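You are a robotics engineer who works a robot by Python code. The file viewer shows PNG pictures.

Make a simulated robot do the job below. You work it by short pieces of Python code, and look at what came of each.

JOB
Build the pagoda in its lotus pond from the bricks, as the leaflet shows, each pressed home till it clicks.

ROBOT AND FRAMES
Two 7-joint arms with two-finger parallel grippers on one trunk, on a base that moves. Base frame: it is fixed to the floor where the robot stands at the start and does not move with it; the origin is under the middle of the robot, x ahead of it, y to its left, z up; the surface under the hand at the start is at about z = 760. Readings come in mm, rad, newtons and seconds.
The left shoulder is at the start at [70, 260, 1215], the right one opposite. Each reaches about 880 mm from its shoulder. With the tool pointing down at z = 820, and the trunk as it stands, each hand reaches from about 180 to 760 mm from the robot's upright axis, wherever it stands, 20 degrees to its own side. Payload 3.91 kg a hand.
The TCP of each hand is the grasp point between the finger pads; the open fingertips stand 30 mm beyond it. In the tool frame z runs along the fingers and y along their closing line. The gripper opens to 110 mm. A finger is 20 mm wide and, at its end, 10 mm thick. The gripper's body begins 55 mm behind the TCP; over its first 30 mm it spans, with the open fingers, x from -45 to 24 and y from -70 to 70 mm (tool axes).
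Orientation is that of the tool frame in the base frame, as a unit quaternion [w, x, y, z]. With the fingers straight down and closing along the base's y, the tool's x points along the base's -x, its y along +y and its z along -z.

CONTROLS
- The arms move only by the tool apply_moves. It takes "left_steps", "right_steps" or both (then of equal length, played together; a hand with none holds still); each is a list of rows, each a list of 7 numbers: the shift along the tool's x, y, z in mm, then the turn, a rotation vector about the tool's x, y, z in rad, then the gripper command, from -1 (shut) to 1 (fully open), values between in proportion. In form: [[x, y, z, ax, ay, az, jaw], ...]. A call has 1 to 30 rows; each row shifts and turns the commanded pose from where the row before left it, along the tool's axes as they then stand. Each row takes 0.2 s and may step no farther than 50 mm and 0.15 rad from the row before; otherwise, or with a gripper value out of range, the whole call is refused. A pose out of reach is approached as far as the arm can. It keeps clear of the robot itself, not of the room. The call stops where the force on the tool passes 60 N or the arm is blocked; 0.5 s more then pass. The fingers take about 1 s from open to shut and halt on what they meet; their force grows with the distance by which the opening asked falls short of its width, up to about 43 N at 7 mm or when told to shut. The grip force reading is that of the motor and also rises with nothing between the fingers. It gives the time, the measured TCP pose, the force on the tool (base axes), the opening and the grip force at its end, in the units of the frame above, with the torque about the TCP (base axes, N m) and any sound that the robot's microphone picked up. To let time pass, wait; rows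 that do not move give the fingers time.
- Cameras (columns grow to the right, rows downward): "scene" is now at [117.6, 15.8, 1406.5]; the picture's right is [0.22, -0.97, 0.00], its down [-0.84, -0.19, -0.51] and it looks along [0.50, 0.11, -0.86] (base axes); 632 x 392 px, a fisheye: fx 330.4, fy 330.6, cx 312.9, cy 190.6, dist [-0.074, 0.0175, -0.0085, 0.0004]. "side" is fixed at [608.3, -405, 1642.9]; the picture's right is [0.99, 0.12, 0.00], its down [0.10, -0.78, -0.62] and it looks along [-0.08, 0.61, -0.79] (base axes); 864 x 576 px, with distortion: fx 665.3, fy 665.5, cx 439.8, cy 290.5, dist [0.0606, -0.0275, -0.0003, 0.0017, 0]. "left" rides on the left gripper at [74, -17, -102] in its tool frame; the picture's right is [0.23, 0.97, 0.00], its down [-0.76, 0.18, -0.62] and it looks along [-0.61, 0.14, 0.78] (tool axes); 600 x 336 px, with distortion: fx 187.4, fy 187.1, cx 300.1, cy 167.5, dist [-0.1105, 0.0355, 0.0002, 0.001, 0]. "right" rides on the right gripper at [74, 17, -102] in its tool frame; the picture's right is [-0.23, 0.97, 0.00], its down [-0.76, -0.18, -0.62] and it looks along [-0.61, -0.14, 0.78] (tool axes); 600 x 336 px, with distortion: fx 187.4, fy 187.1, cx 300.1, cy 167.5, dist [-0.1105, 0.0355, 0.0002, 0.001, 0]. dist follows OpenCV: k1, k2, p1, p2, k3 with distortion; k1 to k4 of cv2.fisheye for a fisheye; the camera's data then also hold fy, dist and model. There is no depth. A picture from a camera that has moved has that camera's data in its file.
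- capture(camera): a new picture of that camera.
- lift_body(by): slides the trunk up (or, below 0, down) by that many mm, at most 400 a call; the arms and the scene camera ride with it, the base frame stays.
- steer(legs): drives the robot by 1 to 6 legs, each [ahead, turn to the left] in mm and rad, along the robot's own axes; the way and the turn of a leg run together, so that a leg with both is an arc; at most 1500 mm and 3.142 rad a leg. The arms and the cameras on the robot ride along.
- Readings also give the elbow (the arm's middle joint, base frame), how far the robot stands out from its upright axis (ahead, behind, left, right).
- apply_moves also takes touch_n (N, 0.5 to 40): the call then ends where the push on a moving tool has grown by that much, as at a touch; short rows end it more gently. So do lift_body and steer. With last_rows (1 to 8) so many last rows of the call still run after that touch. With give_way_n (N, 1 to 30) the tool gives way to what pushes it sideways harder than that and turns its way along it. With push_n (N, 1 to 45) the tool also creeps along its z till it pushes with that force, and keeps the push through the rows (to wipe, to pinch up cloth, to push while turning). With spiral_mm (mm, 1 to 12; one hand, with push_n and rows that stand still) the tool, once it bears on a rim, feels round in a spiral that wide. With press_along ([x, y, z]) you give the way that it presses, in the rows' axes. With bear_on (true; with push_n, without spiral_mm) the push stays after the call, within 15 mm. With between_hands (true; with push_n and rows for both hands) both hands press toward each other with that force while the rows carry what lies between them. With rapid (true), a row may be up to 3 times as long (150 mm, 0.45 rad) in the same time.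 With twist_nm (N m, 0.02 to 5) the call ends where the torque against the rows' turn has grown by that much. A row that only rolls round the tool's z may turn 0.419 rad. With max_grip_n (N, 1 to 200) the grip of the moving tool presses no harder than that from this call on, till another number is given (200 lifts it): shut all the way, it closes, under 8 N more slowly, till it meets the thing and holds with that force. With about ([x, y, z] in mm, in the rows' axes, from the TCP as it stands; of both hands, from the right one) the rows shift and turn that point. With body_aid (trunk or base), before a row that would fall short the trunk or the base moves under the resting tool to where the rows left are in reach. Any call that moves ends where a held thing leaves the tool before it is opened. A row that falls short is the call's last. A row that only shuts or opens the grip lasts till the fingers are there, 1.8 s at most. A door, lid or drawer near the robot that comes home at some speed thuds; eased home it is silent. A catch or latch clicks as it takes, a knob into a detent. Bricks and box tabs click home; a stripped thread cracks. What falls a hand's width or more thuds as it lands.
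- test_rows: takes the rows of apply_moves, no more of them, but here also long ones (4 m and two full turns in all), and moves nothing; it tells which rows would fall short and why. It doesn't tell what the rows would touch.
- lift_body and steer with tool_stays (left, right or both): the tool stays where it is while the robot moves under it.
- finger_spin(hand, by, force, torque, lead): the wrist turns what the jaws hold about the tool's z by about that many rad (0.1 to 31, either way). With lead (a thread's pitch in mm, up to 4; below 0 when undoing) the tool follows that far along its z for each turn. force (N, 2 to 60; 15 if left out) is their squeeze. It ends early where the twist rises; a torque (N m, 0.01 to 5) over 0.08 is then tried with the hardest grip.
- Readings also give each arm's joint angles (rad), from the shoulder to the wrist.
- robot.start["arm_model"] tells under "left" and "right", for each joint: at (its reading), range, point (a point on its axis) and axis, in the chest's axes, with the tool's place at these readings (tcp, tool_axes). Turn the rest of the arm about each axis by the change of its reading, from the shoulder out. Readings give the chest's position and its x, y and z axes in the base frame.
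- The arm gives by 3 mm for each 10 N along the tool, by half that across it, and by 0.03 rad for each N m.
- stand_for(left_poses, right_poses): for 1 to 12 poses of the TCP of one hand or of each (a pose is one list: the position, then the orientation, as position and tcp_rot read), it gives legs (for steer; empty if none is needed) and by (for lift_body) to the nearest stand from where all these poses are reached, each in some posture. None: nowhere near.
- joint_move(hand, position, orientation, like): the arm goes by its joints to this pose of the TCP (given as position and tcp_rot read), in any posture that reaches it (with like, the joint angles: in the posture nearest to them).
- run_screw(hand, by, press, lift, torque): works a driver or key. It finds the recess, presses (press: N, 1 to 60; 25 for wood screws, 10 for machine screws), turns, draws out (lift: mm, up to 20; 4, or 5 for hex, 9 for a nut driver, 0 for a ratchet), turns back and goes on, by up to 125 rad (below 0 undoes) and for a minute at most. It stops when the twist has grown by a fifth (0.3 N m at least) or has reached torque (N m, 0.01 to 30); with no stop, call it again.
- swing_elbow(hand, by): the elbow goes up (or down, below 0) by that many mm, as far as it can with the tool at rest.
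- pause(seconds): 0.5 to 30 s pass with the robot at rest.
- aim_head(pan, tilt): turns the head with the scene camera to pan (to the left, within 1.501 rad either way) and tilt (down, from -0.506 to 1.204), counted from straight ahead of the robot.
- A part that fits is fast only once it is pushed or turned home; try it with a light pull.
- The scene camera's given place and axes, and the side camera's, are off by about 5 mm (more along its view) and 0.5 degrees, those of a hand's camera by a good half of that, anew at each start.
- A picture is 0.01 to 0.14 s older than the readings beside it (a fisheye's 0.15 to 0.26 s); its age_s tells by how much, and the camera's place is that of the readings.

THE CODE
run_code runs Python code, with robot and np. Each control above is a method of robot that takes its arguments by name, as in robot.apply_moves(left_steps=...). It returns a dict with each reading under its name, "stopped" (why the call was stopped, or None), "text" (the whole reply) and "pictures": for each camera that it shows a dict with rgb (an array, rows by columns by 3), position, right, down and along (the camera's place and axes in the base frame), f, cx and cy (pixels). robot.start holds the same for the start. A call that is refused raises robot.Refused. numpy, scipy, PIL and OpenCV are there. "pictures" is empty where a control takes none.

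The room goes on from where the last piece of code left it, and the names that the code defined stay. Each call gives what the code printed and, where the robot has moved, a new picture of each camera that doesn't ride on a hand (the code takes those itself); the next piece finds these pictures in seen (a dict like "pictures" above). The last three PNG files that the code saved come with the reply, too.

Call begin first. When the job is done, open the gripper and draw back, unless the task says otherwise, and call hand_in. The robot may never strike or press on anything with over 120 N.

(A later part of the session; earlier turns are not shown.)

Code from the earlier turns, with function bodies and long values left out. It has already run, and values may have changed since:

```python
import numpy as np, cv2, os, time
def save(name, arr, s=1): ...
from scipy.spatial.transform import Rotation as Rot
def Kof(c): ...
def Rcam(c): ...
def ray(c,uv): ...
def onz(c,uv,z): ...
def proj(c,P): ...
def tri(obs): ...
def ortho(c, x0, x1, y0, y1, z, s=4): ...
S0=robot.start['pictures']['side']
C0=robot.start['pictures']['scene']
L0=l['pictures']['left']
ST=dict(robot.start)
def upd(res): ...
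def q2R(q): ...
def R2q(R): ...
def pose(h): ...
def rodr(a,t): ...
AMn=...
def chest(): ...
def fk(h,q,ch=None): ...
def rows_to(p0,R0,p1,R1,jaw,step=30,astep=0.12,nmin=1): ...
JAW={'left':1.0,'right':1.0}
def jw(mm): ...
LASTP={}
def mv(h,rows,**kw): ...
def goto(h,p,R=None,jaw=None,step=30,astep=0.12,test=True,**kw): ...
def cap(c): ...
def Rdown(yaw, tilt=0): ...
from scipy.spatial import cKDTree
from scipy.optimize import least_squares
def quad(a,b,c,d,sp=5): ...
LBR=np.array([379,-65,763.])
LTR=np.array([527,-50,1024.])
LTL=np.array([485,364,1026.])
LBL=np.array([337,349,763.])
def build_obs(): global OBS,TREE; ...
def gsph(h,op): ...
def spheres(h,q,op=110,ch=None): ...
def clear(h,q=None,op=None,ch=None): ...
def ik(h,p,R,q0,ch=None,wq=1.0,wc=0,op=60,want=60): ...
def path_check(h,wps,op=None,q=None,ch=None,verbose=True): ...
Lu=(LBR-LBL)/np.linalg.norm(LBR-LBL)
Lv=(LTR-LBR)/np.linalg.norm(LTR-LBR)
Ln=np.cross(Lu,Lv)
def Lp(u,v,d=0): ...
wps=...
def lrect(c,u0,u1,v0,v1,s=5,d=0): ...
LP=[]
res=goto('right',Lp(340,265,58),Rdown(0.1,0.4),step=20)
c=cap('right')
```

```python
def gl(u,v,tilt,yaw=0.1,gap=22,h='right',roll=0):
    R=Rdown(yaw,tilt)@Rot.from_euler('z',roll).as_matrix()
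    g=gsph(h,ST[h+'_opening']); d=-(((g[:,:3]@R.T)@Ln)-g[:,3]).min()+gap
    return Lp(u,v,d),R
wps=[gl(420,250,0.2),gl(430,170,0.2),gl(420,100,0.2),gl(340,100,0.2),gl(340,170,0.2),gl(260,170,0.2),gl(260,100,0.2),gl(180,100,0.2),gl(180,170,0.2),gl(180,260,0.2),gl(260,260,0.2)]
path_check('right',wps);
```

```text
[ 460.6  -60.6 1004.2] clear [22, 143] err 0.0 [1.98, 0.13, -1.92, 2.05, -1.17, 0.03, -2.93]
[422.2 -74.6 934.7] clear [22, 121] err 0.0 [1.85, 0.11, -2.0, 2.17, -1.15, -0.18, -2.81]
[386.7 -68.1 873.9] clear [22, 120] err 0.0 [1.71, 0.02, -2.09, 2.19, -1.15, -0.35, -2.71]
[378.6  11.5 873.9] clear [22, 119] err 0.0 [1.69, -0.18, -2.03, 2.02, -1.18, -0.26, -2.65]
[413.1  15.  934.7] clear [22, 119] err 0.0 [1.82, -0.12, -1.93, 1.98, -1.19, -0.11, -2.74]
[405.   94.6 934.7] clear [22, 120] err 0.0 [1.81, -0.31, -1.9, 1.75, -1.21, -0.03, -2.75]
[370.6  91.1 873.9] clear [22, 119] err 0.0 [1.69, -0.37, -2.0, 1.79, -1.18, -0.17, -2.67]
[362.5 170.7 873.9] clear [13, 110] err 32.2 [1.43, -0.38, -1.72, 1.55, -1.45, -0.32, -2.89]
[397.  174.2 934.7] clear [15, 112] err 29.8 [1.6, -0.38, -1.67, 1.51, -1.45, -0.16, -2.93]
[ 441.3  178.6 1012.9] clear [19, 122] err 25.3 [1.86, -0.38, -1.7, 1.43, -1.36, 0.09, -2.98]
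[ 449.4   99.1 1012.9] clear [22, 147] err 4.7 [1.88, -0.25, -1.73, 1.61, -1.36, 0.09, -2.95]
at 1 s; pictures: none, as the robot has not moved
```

```python
for p,R in wps[:7]+[gl(260,260,0.2)]:
    try: res=goto('right',p,R,step=20)
    except RuntimeError as e: print(e); continue
    LP.append(cap('right')); print(ST['right_position'],clear('right'),ST['right_ft_force'])
save('a.png',lrect(LP[3],160,425,0,170,5))
save('b.png',lrect(LP[7],60,425,0,170,4))
save('c.png',lrect(LP[6],60,425,60,260,4))
```

```text
[459.8, -59.9, 1005.4] (24, 144) [-0.1, -0.4, 0.2]
[422.6, -74.8, 933.8] (23, 121) [0.3, 0.0, 0.4]
[387.0, -68.2, 874.9] (22, 120) [0.4, 0.0, -0.6]
[377.2, 11.8, 872.7] (22, 121) [0.4, -0.9, 0.2]
[413.7, 15.0, 935.1] (22, 120) [0.8, 0.3, 0.3]
[406.1, 94.5, 934.4] (21, 119) [0.4, -0.2, -0.1]
[368.6, 90.8, 876.3] (24, 122) [0.4, -0.7, -0.2]
[450.2, 99.8, 1011.4] (19, 145) [0.2, 0.0, 0.2]
at 13 s; pictures: scene, side, a.png, b.png, c.png
```

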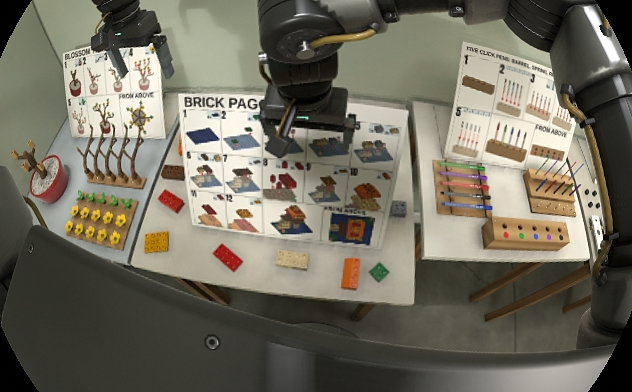

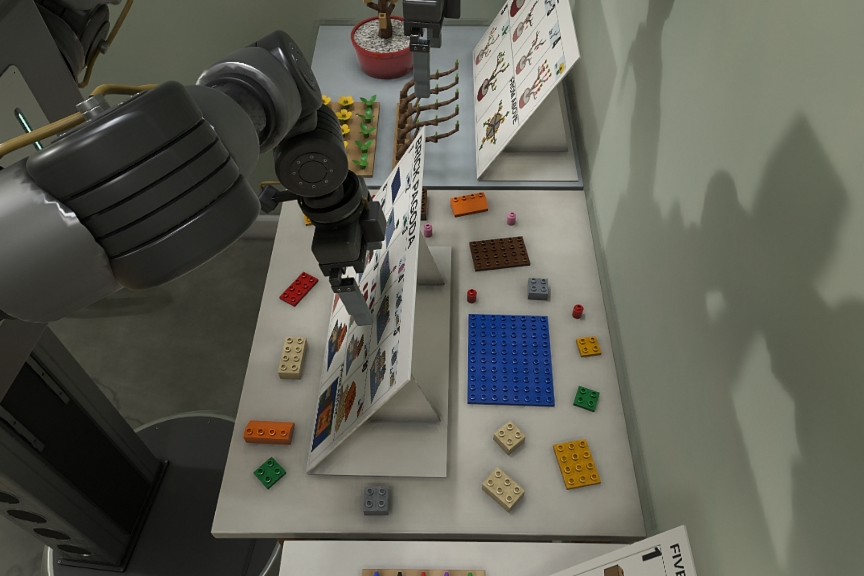

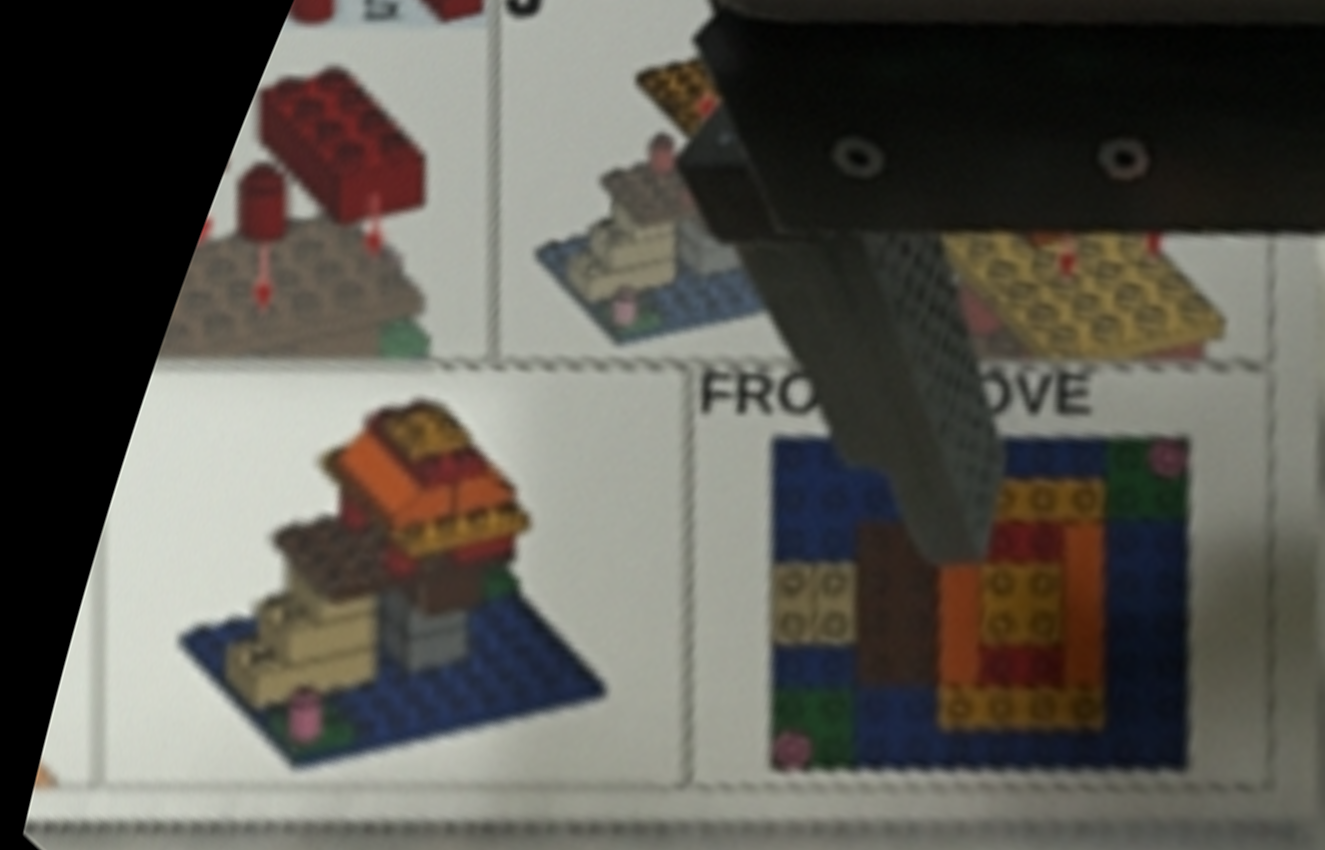

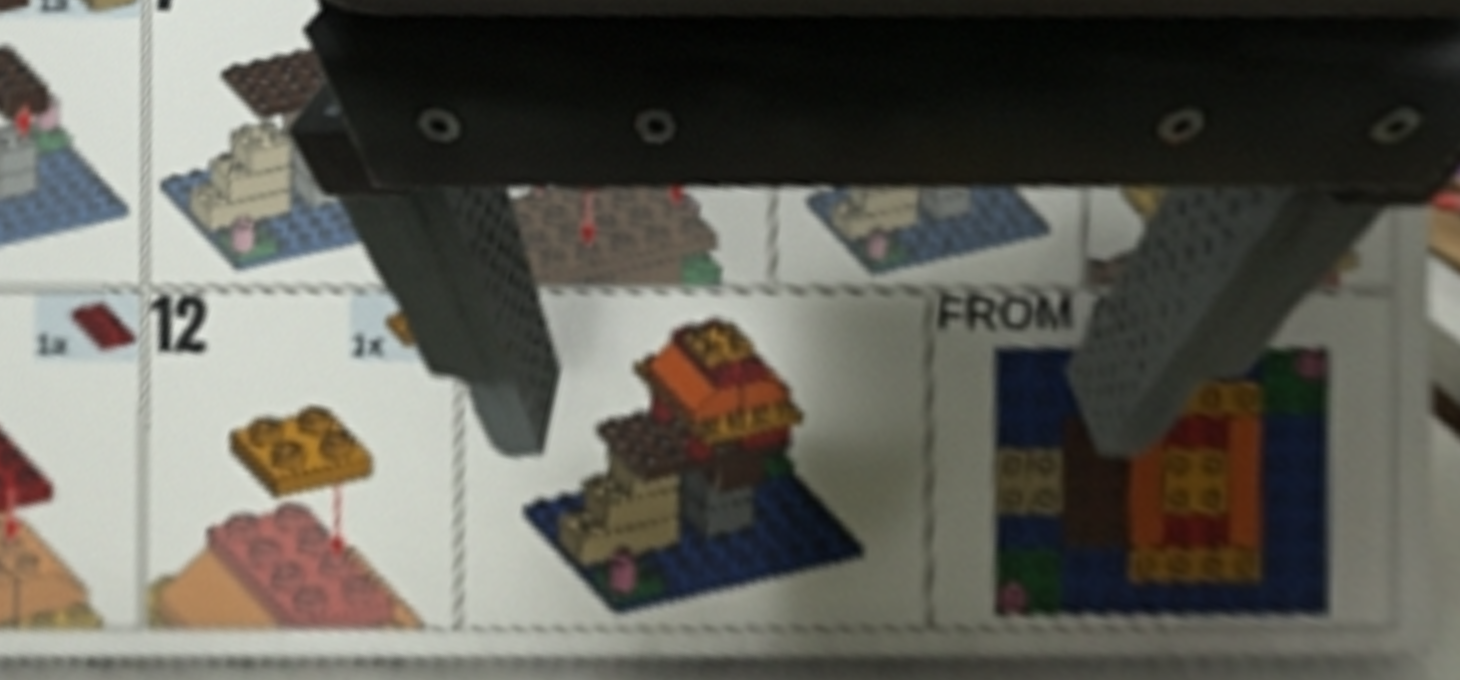

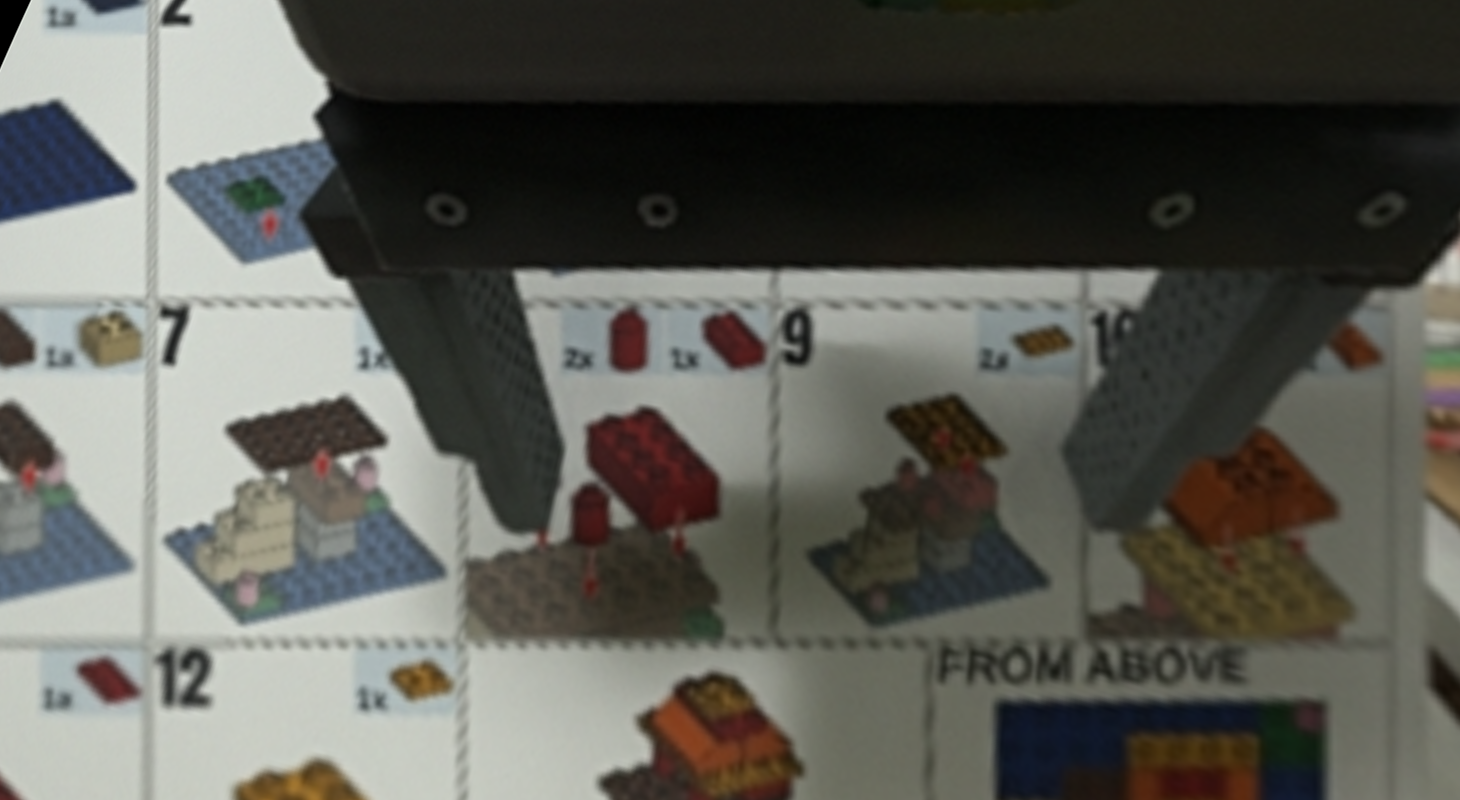

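```python
def pan(c,i,j,s=8,w=78):
    u0=21+i*78.2; v0=12+(2-j)*85.3
    return lrect(c,u0,u0+w,v0,v0+84,s)
def gam(a,g=0.7): return (255*(a/255.)**g).astype(np.uint8)
def mont(L,n):
    h=max(a.shape[0] for a in L);w=max(a.shape[1] for a in L)
    L=[np.pad(a,((0,h-a.shape[0]),(0,w-a.shape[1]),(0,0))) for a in L]
    while len(L)%n: L.append(np.zeros_like(L[0]))
    return np.vstack([np.hstack(L[i:i+n]) for i in range(0,len(L),n)])
save('a.png',gam(mont([pan(LP[1],3,0),pan(LP[1],4,0),pan(LP[2],3,1),pan(LP[5],2,1)],2)))
save('b.png',gam(mont([pan(LP[6],0,1),pan(LP[6],1,1),pan(LP[8],1,0),pan(LP[0],2,0)],2)))
save('c.png',gam(mont([pan(LP[2],4,1),pan(LP[5],4,1),pan(LP[7],0,2),pan(LP[4],2,1)],2)))
```

```text
at 13 s; pictures: a.png, b.png, c.png
```

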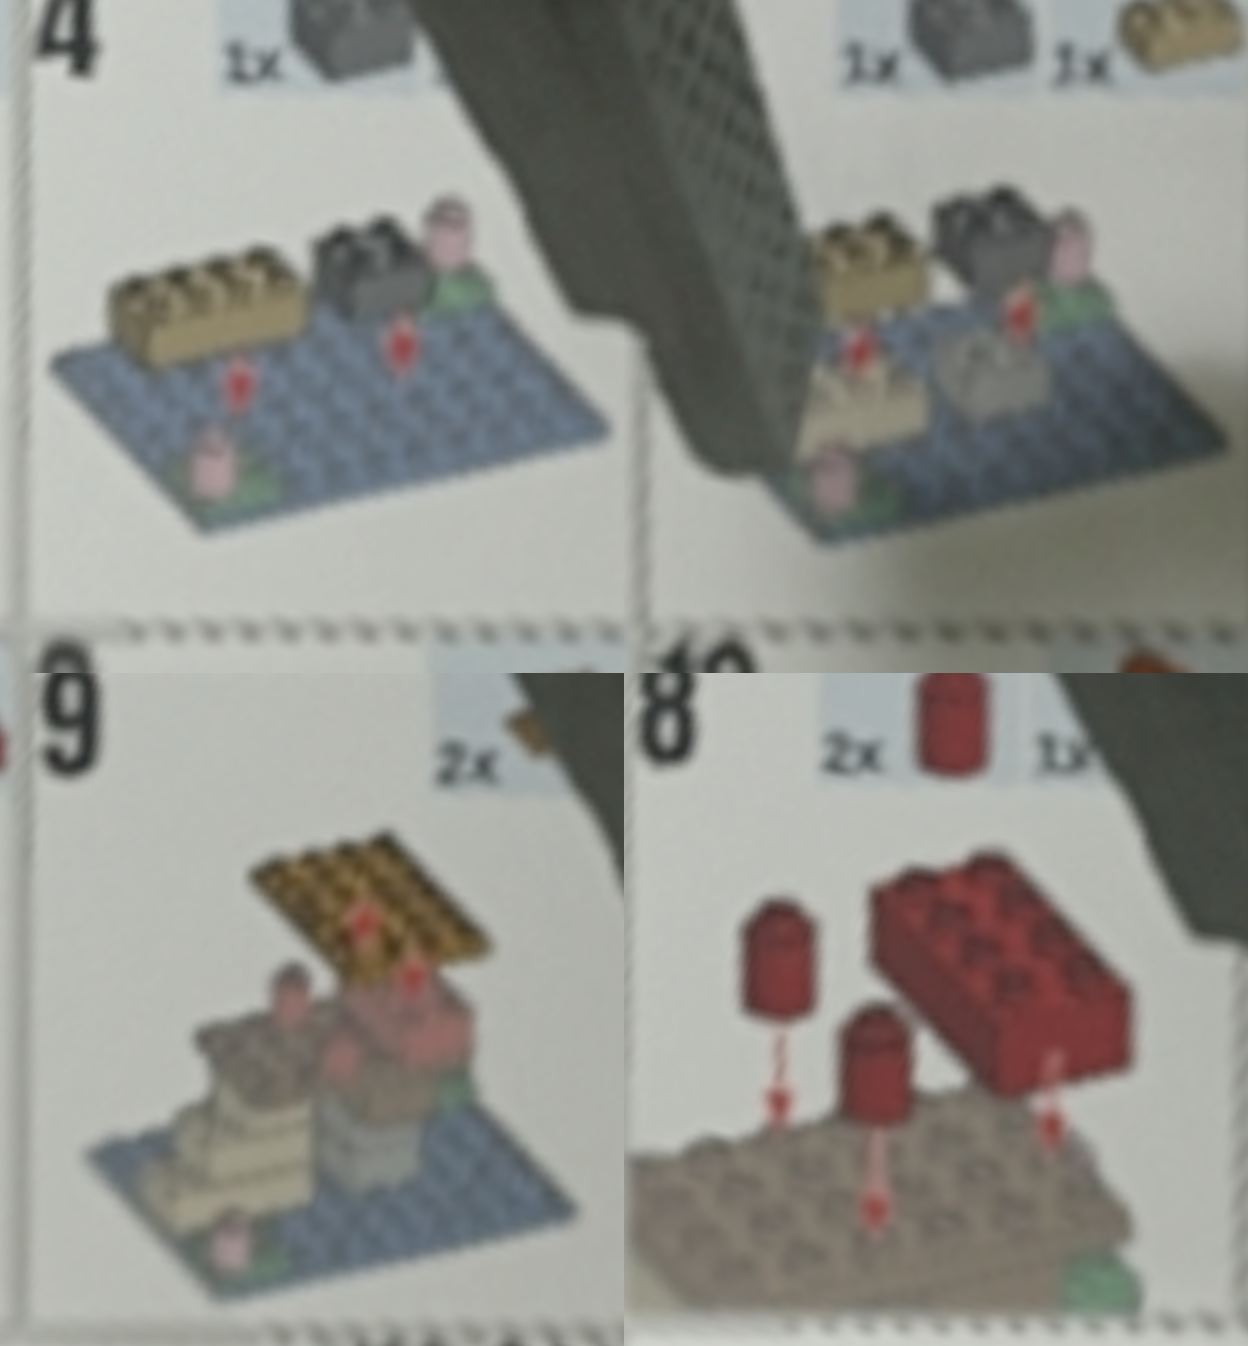

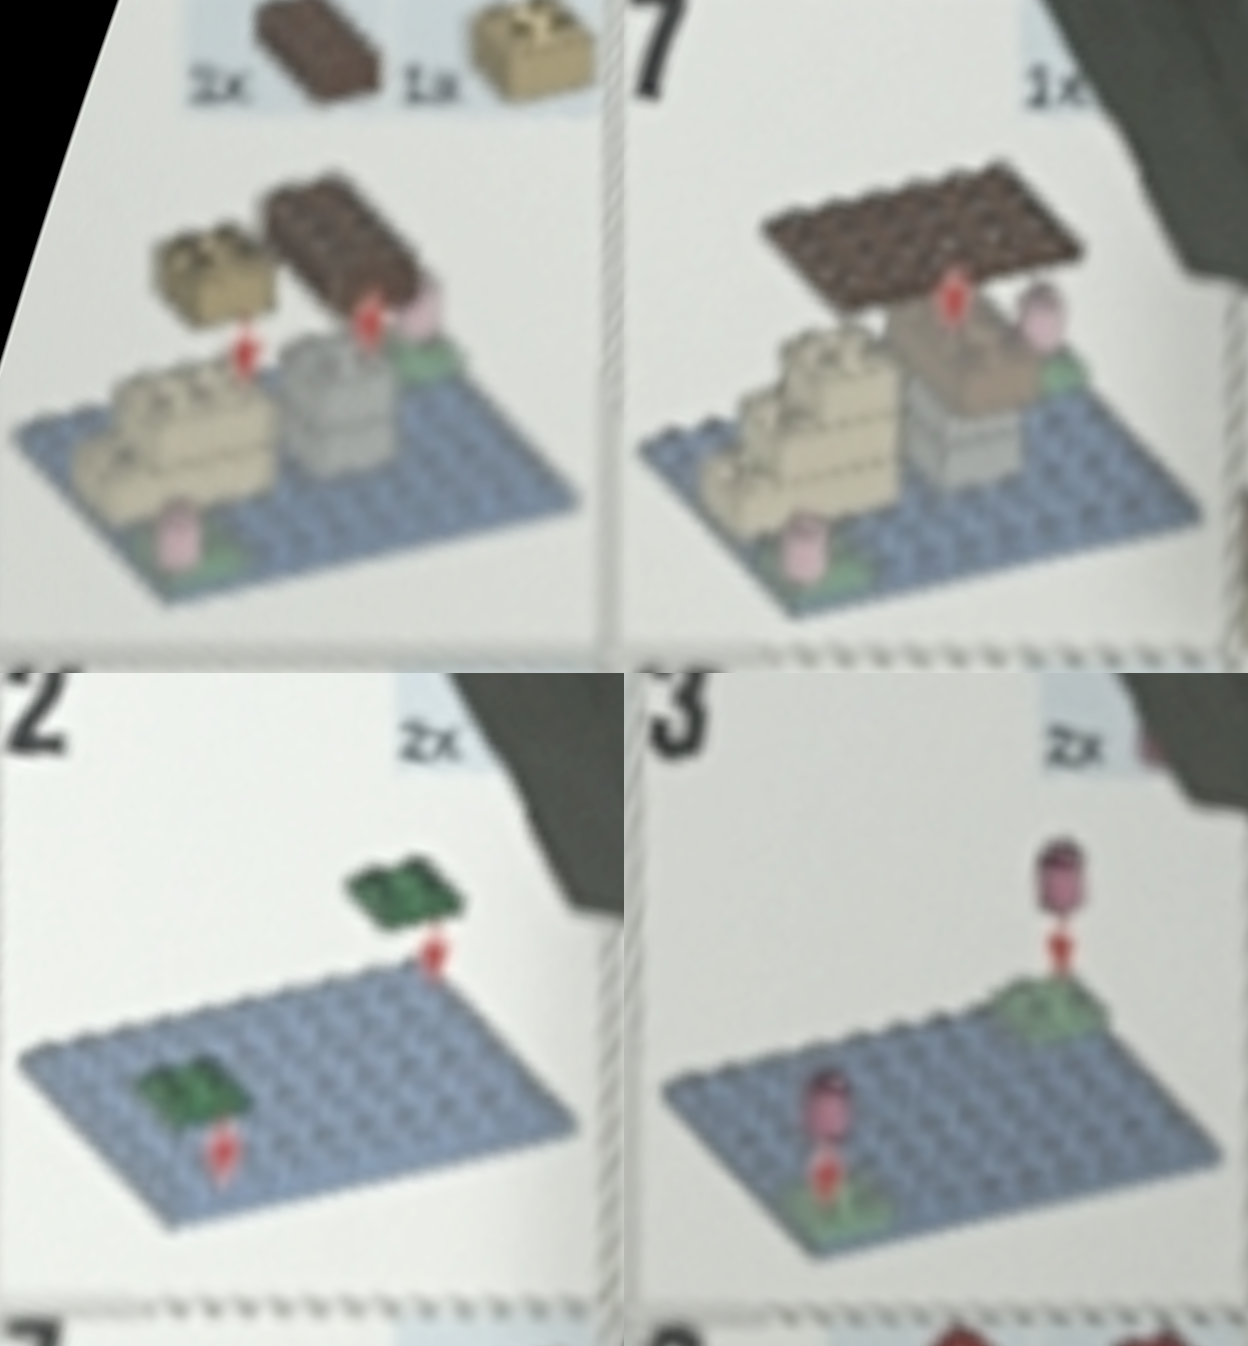

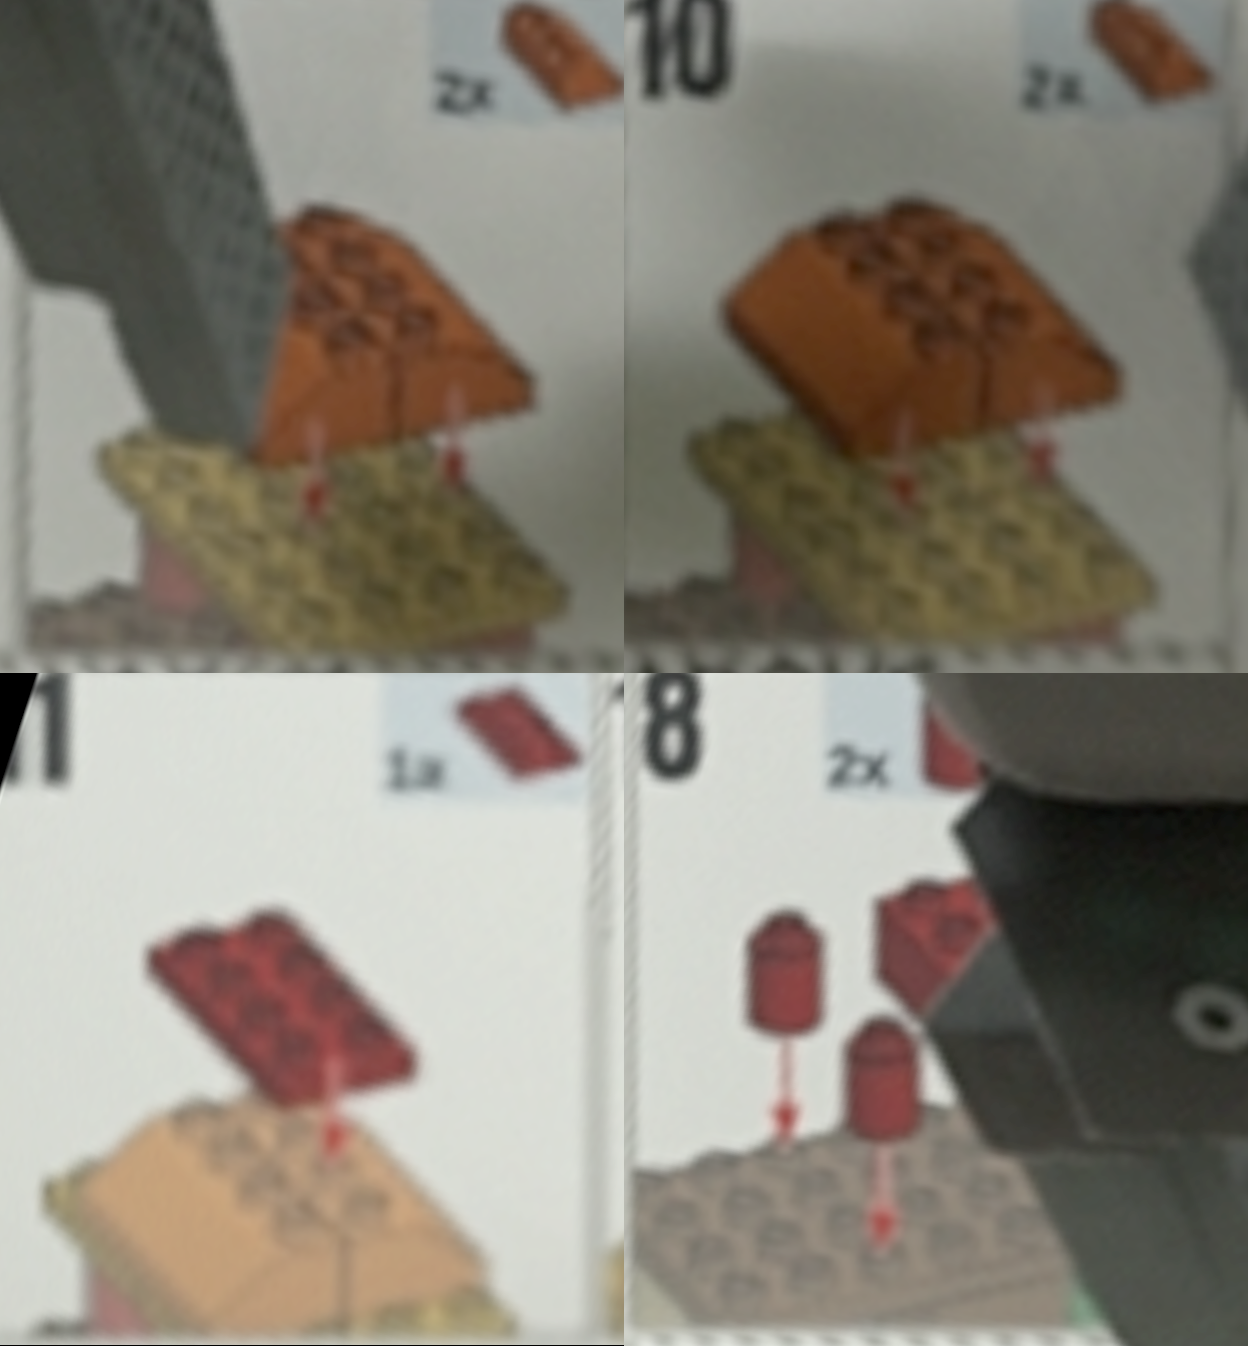

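```python
save('a.png',gam(seen['scene']['rgb'][250:392,100:480],0.5),4)
save('b.png',gam(seen['side']['rgb'][300:576,0:330],0.5),4)
S1=seen['side'];C1=seen['scene']
for uv in [(190,413),(46,555),(278,550),(135,432),(230,420)]:
    print(uv,[onz(S1,uv,z) for z in (200,280,360)])
for uv in [(167,461),(126,568)]: print(uv,[onz(S1,uv,z) for z in (200,280,360)])
for uv in [(226,304),(358,320),(200,284),(368,305)]: print(uv,[onz(C1,uv,z) for z in (0,300,600)])
```

```text
(190, 413) [array([-77.9, 269.6, 200. ]), array([-39.9, 232.2, 280. ]), array([ -1.8, 194.8, 360. ])]
(46, 555) [array([-254.1,  -77.3,  200. ]), array([-206.3,  -95.5,  280. ]), array([-158.5, -113.7,  360. ])]
(278, 550) [array([217.5, -13.4, 200. ]), array([239.2, -35.1, 280. ]), array([260.9, -56.8, 360. ])]
(135, 432) [array([-186.6,  207.4,  200. ]), array([-142.6,  173.5,  280. ]), array([-98.5, 139.5, 360. ])]
(230, 420) [array([ 22.1, 263. , 200. ]), array([ 54.6, 226. , 280. ]), array([ 87.1, 189. , 360. ])]
(167, 461) [array([-86.1, 147.4, 200. ]), array([-47.6, 116.8, 280. ]), array([ -9.1,  86.2, 360. ])]
(126, 568) [array([-80.8, -83.5, 200. ]), array([ -42.5, -101.3,  280. ]), array([  -4.3, -119.1,  360. ])]
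(226, 304) [array([277.7, 444.1,   0. ]), array([243.5, 352.7, 300. ]), array([209.4, 261.3, 600. ])]
(358, 320) [array([ 346.2, -128.9,    0. ]), array([297.4, -98. , 300. ]), array([248.6, -67.1, 600. ])]
(200, 284) [array([330.3, 592. ,   0. ]), array([284.9, 469. , 300. ]), array([239.5, 346.1, 600. ])]
(368, 305) [array([ 420.8, -158.9,    0. ]), array([ 356.1, -121.6,  300. ]), array([291.4, -84.3, 600. ])]
at 13 s; pictures: a.png, b.png
```

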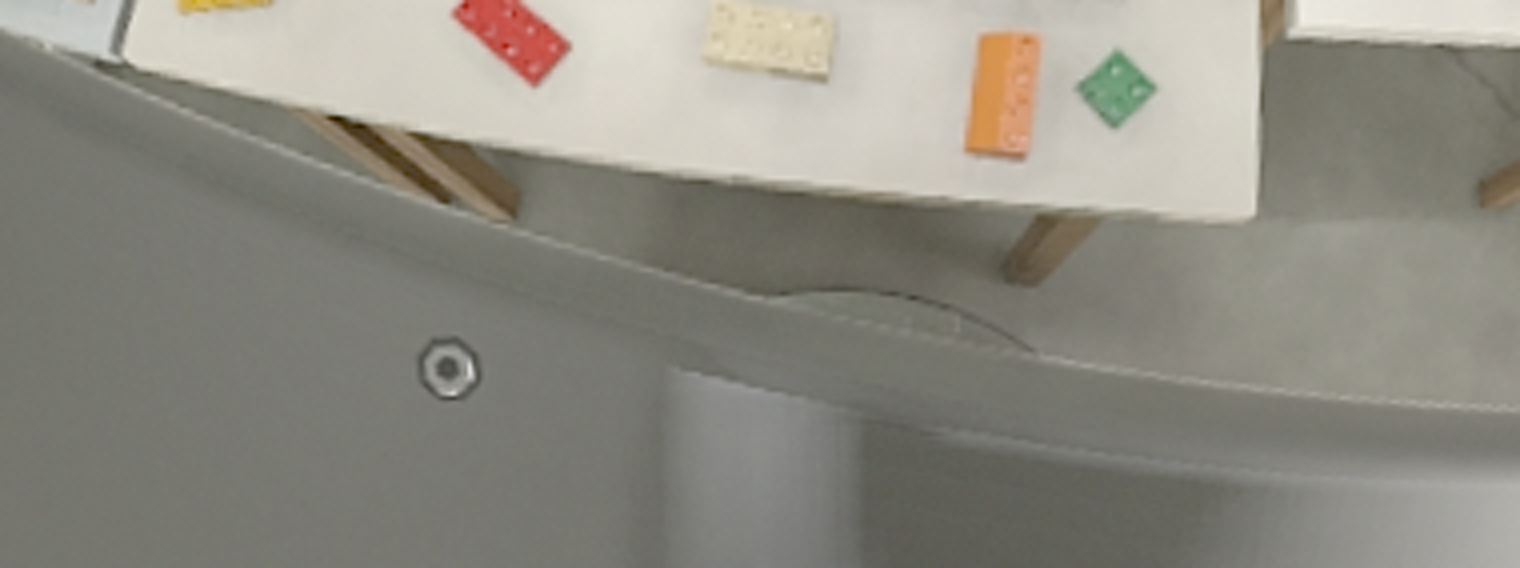

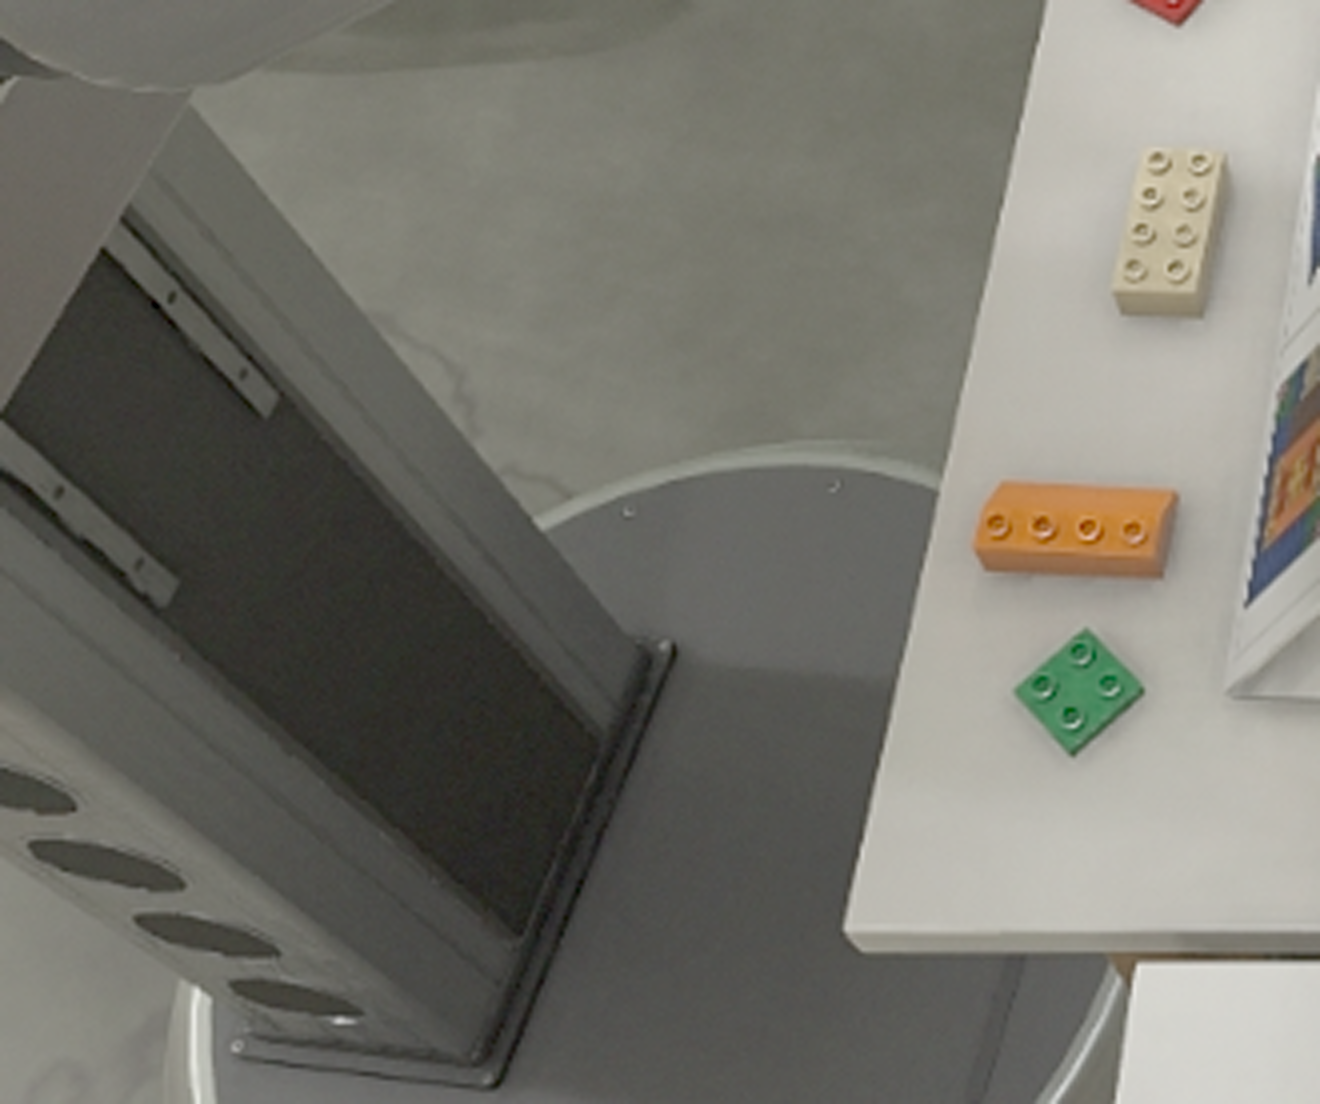

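```python
parts={'greenA':onz(S1,(270,472),766),'slopeA':onz(S1,(269,430),775),'tan24':onz(S1,(291,355),779),'redplate':onz(S1,(299,288),766),
'greyA':onz(S1,(376,497),779),'tan23':onz(S1,(503,486),779),'tan22':onz(S1,(509,434),779),'yelA':onz(S1,(577,463),766),'greenB':onz(S1,(586,398),766),
'yel22':onz(S1,(588,346),766),'redrB':onz(S1,(578,308),779),'redrA':onz(S1,(472,293),779),'greyB':onz(S1,(538,285),779),'brownplate':onz(S1,(499,253),766),
'pinkA':onz(S1,(511,215),779),'pinkB':onz(S1,(427,227),779),'slopeB':onz(S1,(468,201),775),'brown24':onz(C0,(173,171),779),'red24':onz(C0,(171,200),779),'yelB':onz(C0,(156,242),766)}
for k,v in parts.items(): print(k,v)
def stand(x,y,hd,z): return np.array([x,y,z],float),Rot.from_euler('z',hd).as_matrix()
SEED={'left':[np.array([1.2,0.3,1.5,1.2,0.8,0,0]),np.array([0.2,1.2,0.6,1.3,-0.5,0.5,0]),np.array(robot.start['left_joint angles']),np.array([1.9,0.06,1.75,1.8,1.33,0.3,0])],
      'right':[np.array([1.2,0.3,-1.5,1.2,-0.8,0,0]),np.array([0.2,1.2,-0.6,1.3,0.5,0.5,0]),np.array([-0.6,2.44,-0.447,1.85,1.0,0.56,0]),np.array([1.9,0.06,-1.75,1.8,-1.33,0.3,0])]}
def best(h,p,R,ch,op=50):
    b=None
    for s in SEED[h]:
        for j7 in(-1.8,1.8):
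            s=s.copy(); s[6]=j7
            q,e=ik(h,p,R,s,ch,wq=0.3); 
            if e>3: continue
            q,e=ik(h,p,R,q,ch,wq=0.5,wc=0.15,op=op,want=90); q,e=ik(h,p,R,q,ch,wq=0.5)
            c=clear(h,q,op,ch)
            if e<2 and(b is None or c[1]>b[0][1]): b=(c,np.round(q,2).tolist())
    return b
t0=time.time()
for st in[(130,140,0.1,1215),(130,140,0.1,1320),(170,140,0.1,1300)]:
    ch=stand(*st); print(st)
    for h in('left','right'):
        for p in[(594,222,798),(650,160,800),(700,100,798),(765,190,791)]:
            print('  ',h,p,best(h,np.array(p,float),Rdown(0.1+np.pi),ch))
print(time.time()-t0)
```

```text
greenA [331.3 -68.2 766. ]
slopeA [315.2 -11.7 775. ]
tan24 [314.4 111.5 779. ]
redplate [288.7 249.8 766. ]
greyA [483.7 -89.7 779. ]
tan23 [649.1 -53.8 779. ]
tan22 [652.7  22.1 779. ]
yelA [748.9  -2.7 766. ]
greenB [762.6 100.8 766. ]
yel22 [766.7 193.5 766. ]
redrB [749.4 256.  779. ]
redrA [577.6 265.2 779. ]
greyB [684.2 295.5 779. ]
brownplate [615.5 369.1 766. ]
pinkA [630.3 451.  779. ]
pinkB [484. 403. 779.]
slopeB [549.6 481.2 775. ]
brown24 [455.9 449.7 779. ]
red24 [379.1 417.6 779. ]
yelB [273.5 418.7 766. ]
(130, 140, 0.1, 1215)
   left (594, 222, 798) ((43, 39), [1.47, 0.04, -2.0, 1.56, -1.14, -0.09, -0.04])
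   left (650, 160, 800) ((57, -58), [0.66, -0.26, -0.9, 1.17, 1.07, -1.99, 2.98])
   left (700, 100, 798) None
   left (765, 190, 791) ((-21, -5), [1.18, -0.34, -0.42, 0.07, -0.74, -1.17, -1.98])
   right (594, 222, 798) ((43, 35), [1.49, -0.16, -2.04, 1.38, -1.11, 0.0, -0.01])
   right (650, 160, 800) ((58, 81), [1.52, -0.02, -2.09, 1.36, -1.05, 0.05, -0.16])
   right (700, 100, 798) ((15, 69), [1.69, -0.05, -2.55, 1.36, -0.62, 0.29, -0.07])
   right (765, 190, 791) ((-22, -4), [1.38, -0.38, -2.55, 0.38, -0.93, 0.71, -0.48])
(130, 140, 0.1, 1320)
   left (594, 222, 798) ((43, -48), [0.43, -0.25, -0.11, 1.14, -1.45, -1.75, -1.49])
   left (650, 160, 800) ((57, 74), [1.23, -0.27, -2.12, 0.79, -1.02, 0.07, -0.4])
   left (700, 100, 798) None
   left (765, 190, 791) None
   right (594, 222, 798) ((43, 41), [1.2, -0.19, -1.99, 1.04, -1.09, -0.15, -0.3])
   right (650, 160, 800) ((58, 85), [1.26, -0.07, -2.06, 1.03, -1.02, -0.04, -0.4])
   right (700, 100, 798) ((15, 69), [1.41, -0.09, -2.55, 1.05, -0.63, 0.27, -0.21])
   right (765, 190, 791) None
(170, 140, 0.1, 1300)
   left (594, 222, 798) ((43, -52), [0.4, -0.02, -1.03, 1.48, 1.18, -1.93, 2.98])
   left (650, 160, 800) ((57, -48), [0.45, -0.29, -0.79, 1.14, 0.99, -1.73, 2.98])
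   left (700, 100, 798) ((15, 8), [0.92, -0.38, -0.8, 0.39, -1.03, -1.07, -1.39])
   left (765, 190, 791) ((-21, -5), [1.12, -0.38, 2.46, 0.1, 0.73, 0.86, 1.23])
   right (594, 222, 798) ((43, 44), [1.22, -0.16, -1.95, 1.26, -1.16, -0.24, -0.13])
   right (650, 160, 800) ((58, 90), [1.27, -0.01, -1.99, 1.28, -1.09, -0.17, -0.26])
   right (700, 100, 798) ((15, 69), [1.5, -0.06, -2.55, 1.31, -0.61, 0.14, -0.08])
   right (765, 190, 791) ((-21, -5), [1.21, -0.38, -2.55, 0.35, -0.86, 0.58, -0.45])
40.38531851768494
at 13 s; pictures: none, as the robot has not moved
```

```python
cl=cap('left');cr=cap('right');cs=cap('side')
def stretch(a):
    g=cv2.cvtColor(a,cv2.COLOR_RGB2GRAY).astype(float); return np.clip((g-50)*2.2,0,255).astype(np.uint8)
save('a.png',stretch(cs['rgb'][:,500:]),2)
save('b.png',stretch(cr['rgb']),2.5)
save('c.png',stretch(cl['rgb']),2.5)
```

```text
at 13 s; pictures: a.png, b.png, c.png
```

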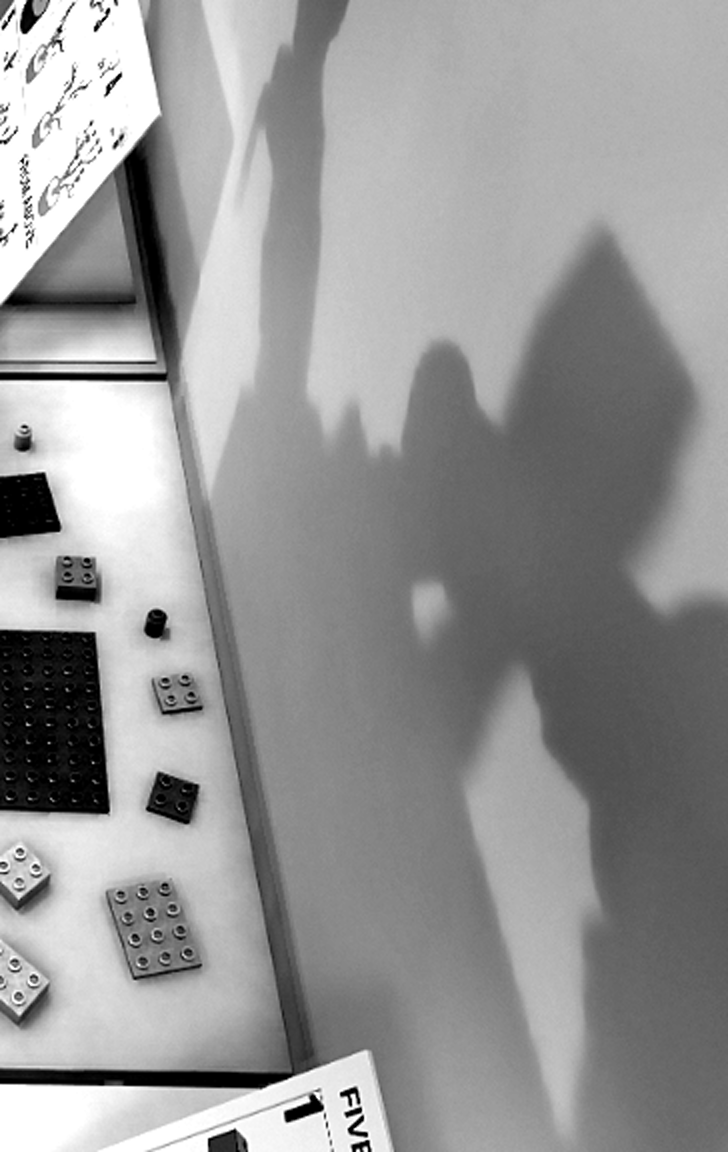

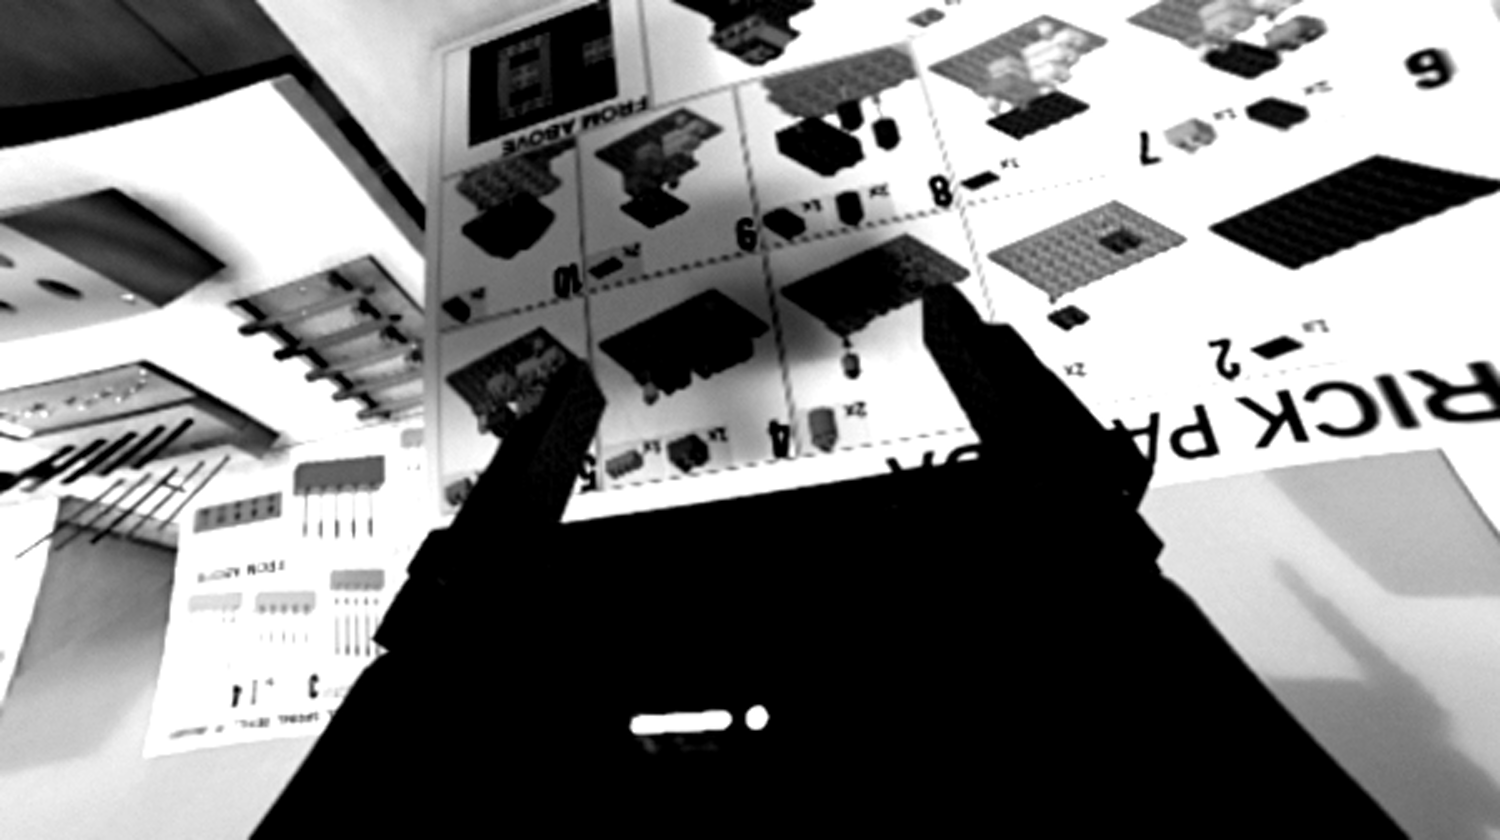

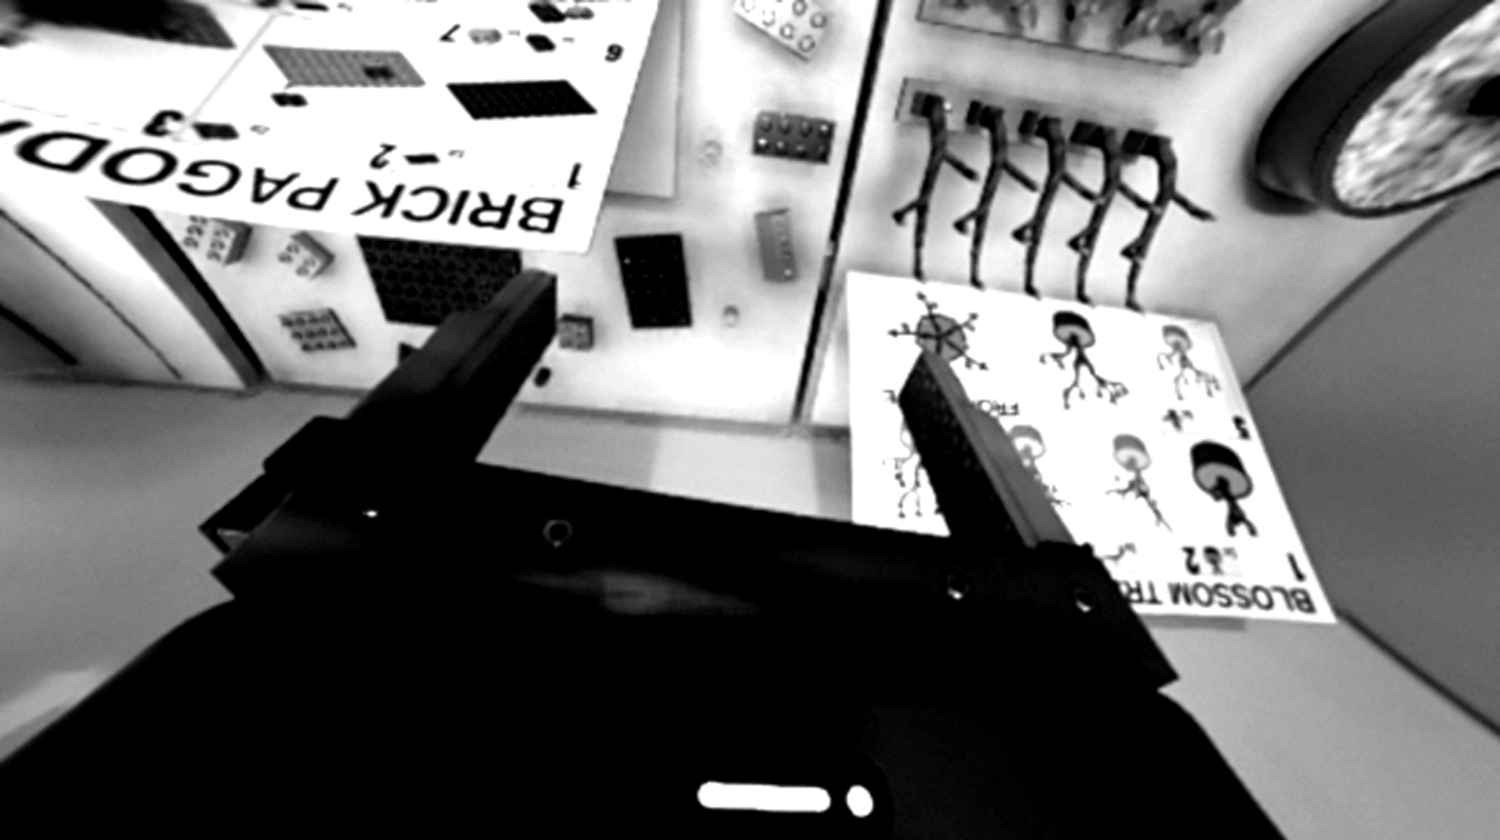

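```python
ex=np.array([np.cos(0.112),np.sin(0.112),0])
for a,b in[((620,102.5),(511,224)),((616,70),(554,237))]:
    P,e=tri([(cs,a),(cr,b)]); print(P,e,P@ex)
print('table far edge',np.array([835.8,-89.5,0])@ex,np.array([762,552,0])@ex)
print({k:round(float(v@ex)) for k,v in parts.items()})
```

```text
[786.2 530.8 969.1] [4.5, 4.5] 840.5522263830519
[ 774.5  569.2 1001.8] [5.0, 5.0] 833.2532129706242
table far edge 820.5602835928651 818.920557502983
{'greenA': 322, 'slopeA': 312, 'tan24': 325, 'redplate': 315, 'greyA': 471, 'tan23': 639, 'tan22': 651, 'yelA': 744, 'greenB': 769, 'yel22': 784, 'redrB': 773, 'redrA': 604, 'greyB': 713, 'brownplate': 653, 'pinkA': 677, 'pinkB': 526, 'slopeB': 600, 'brown24': 503, 'red24': 423, 'yelB': 319}
at 13 s; pictures: none, as the robot has not moved
```

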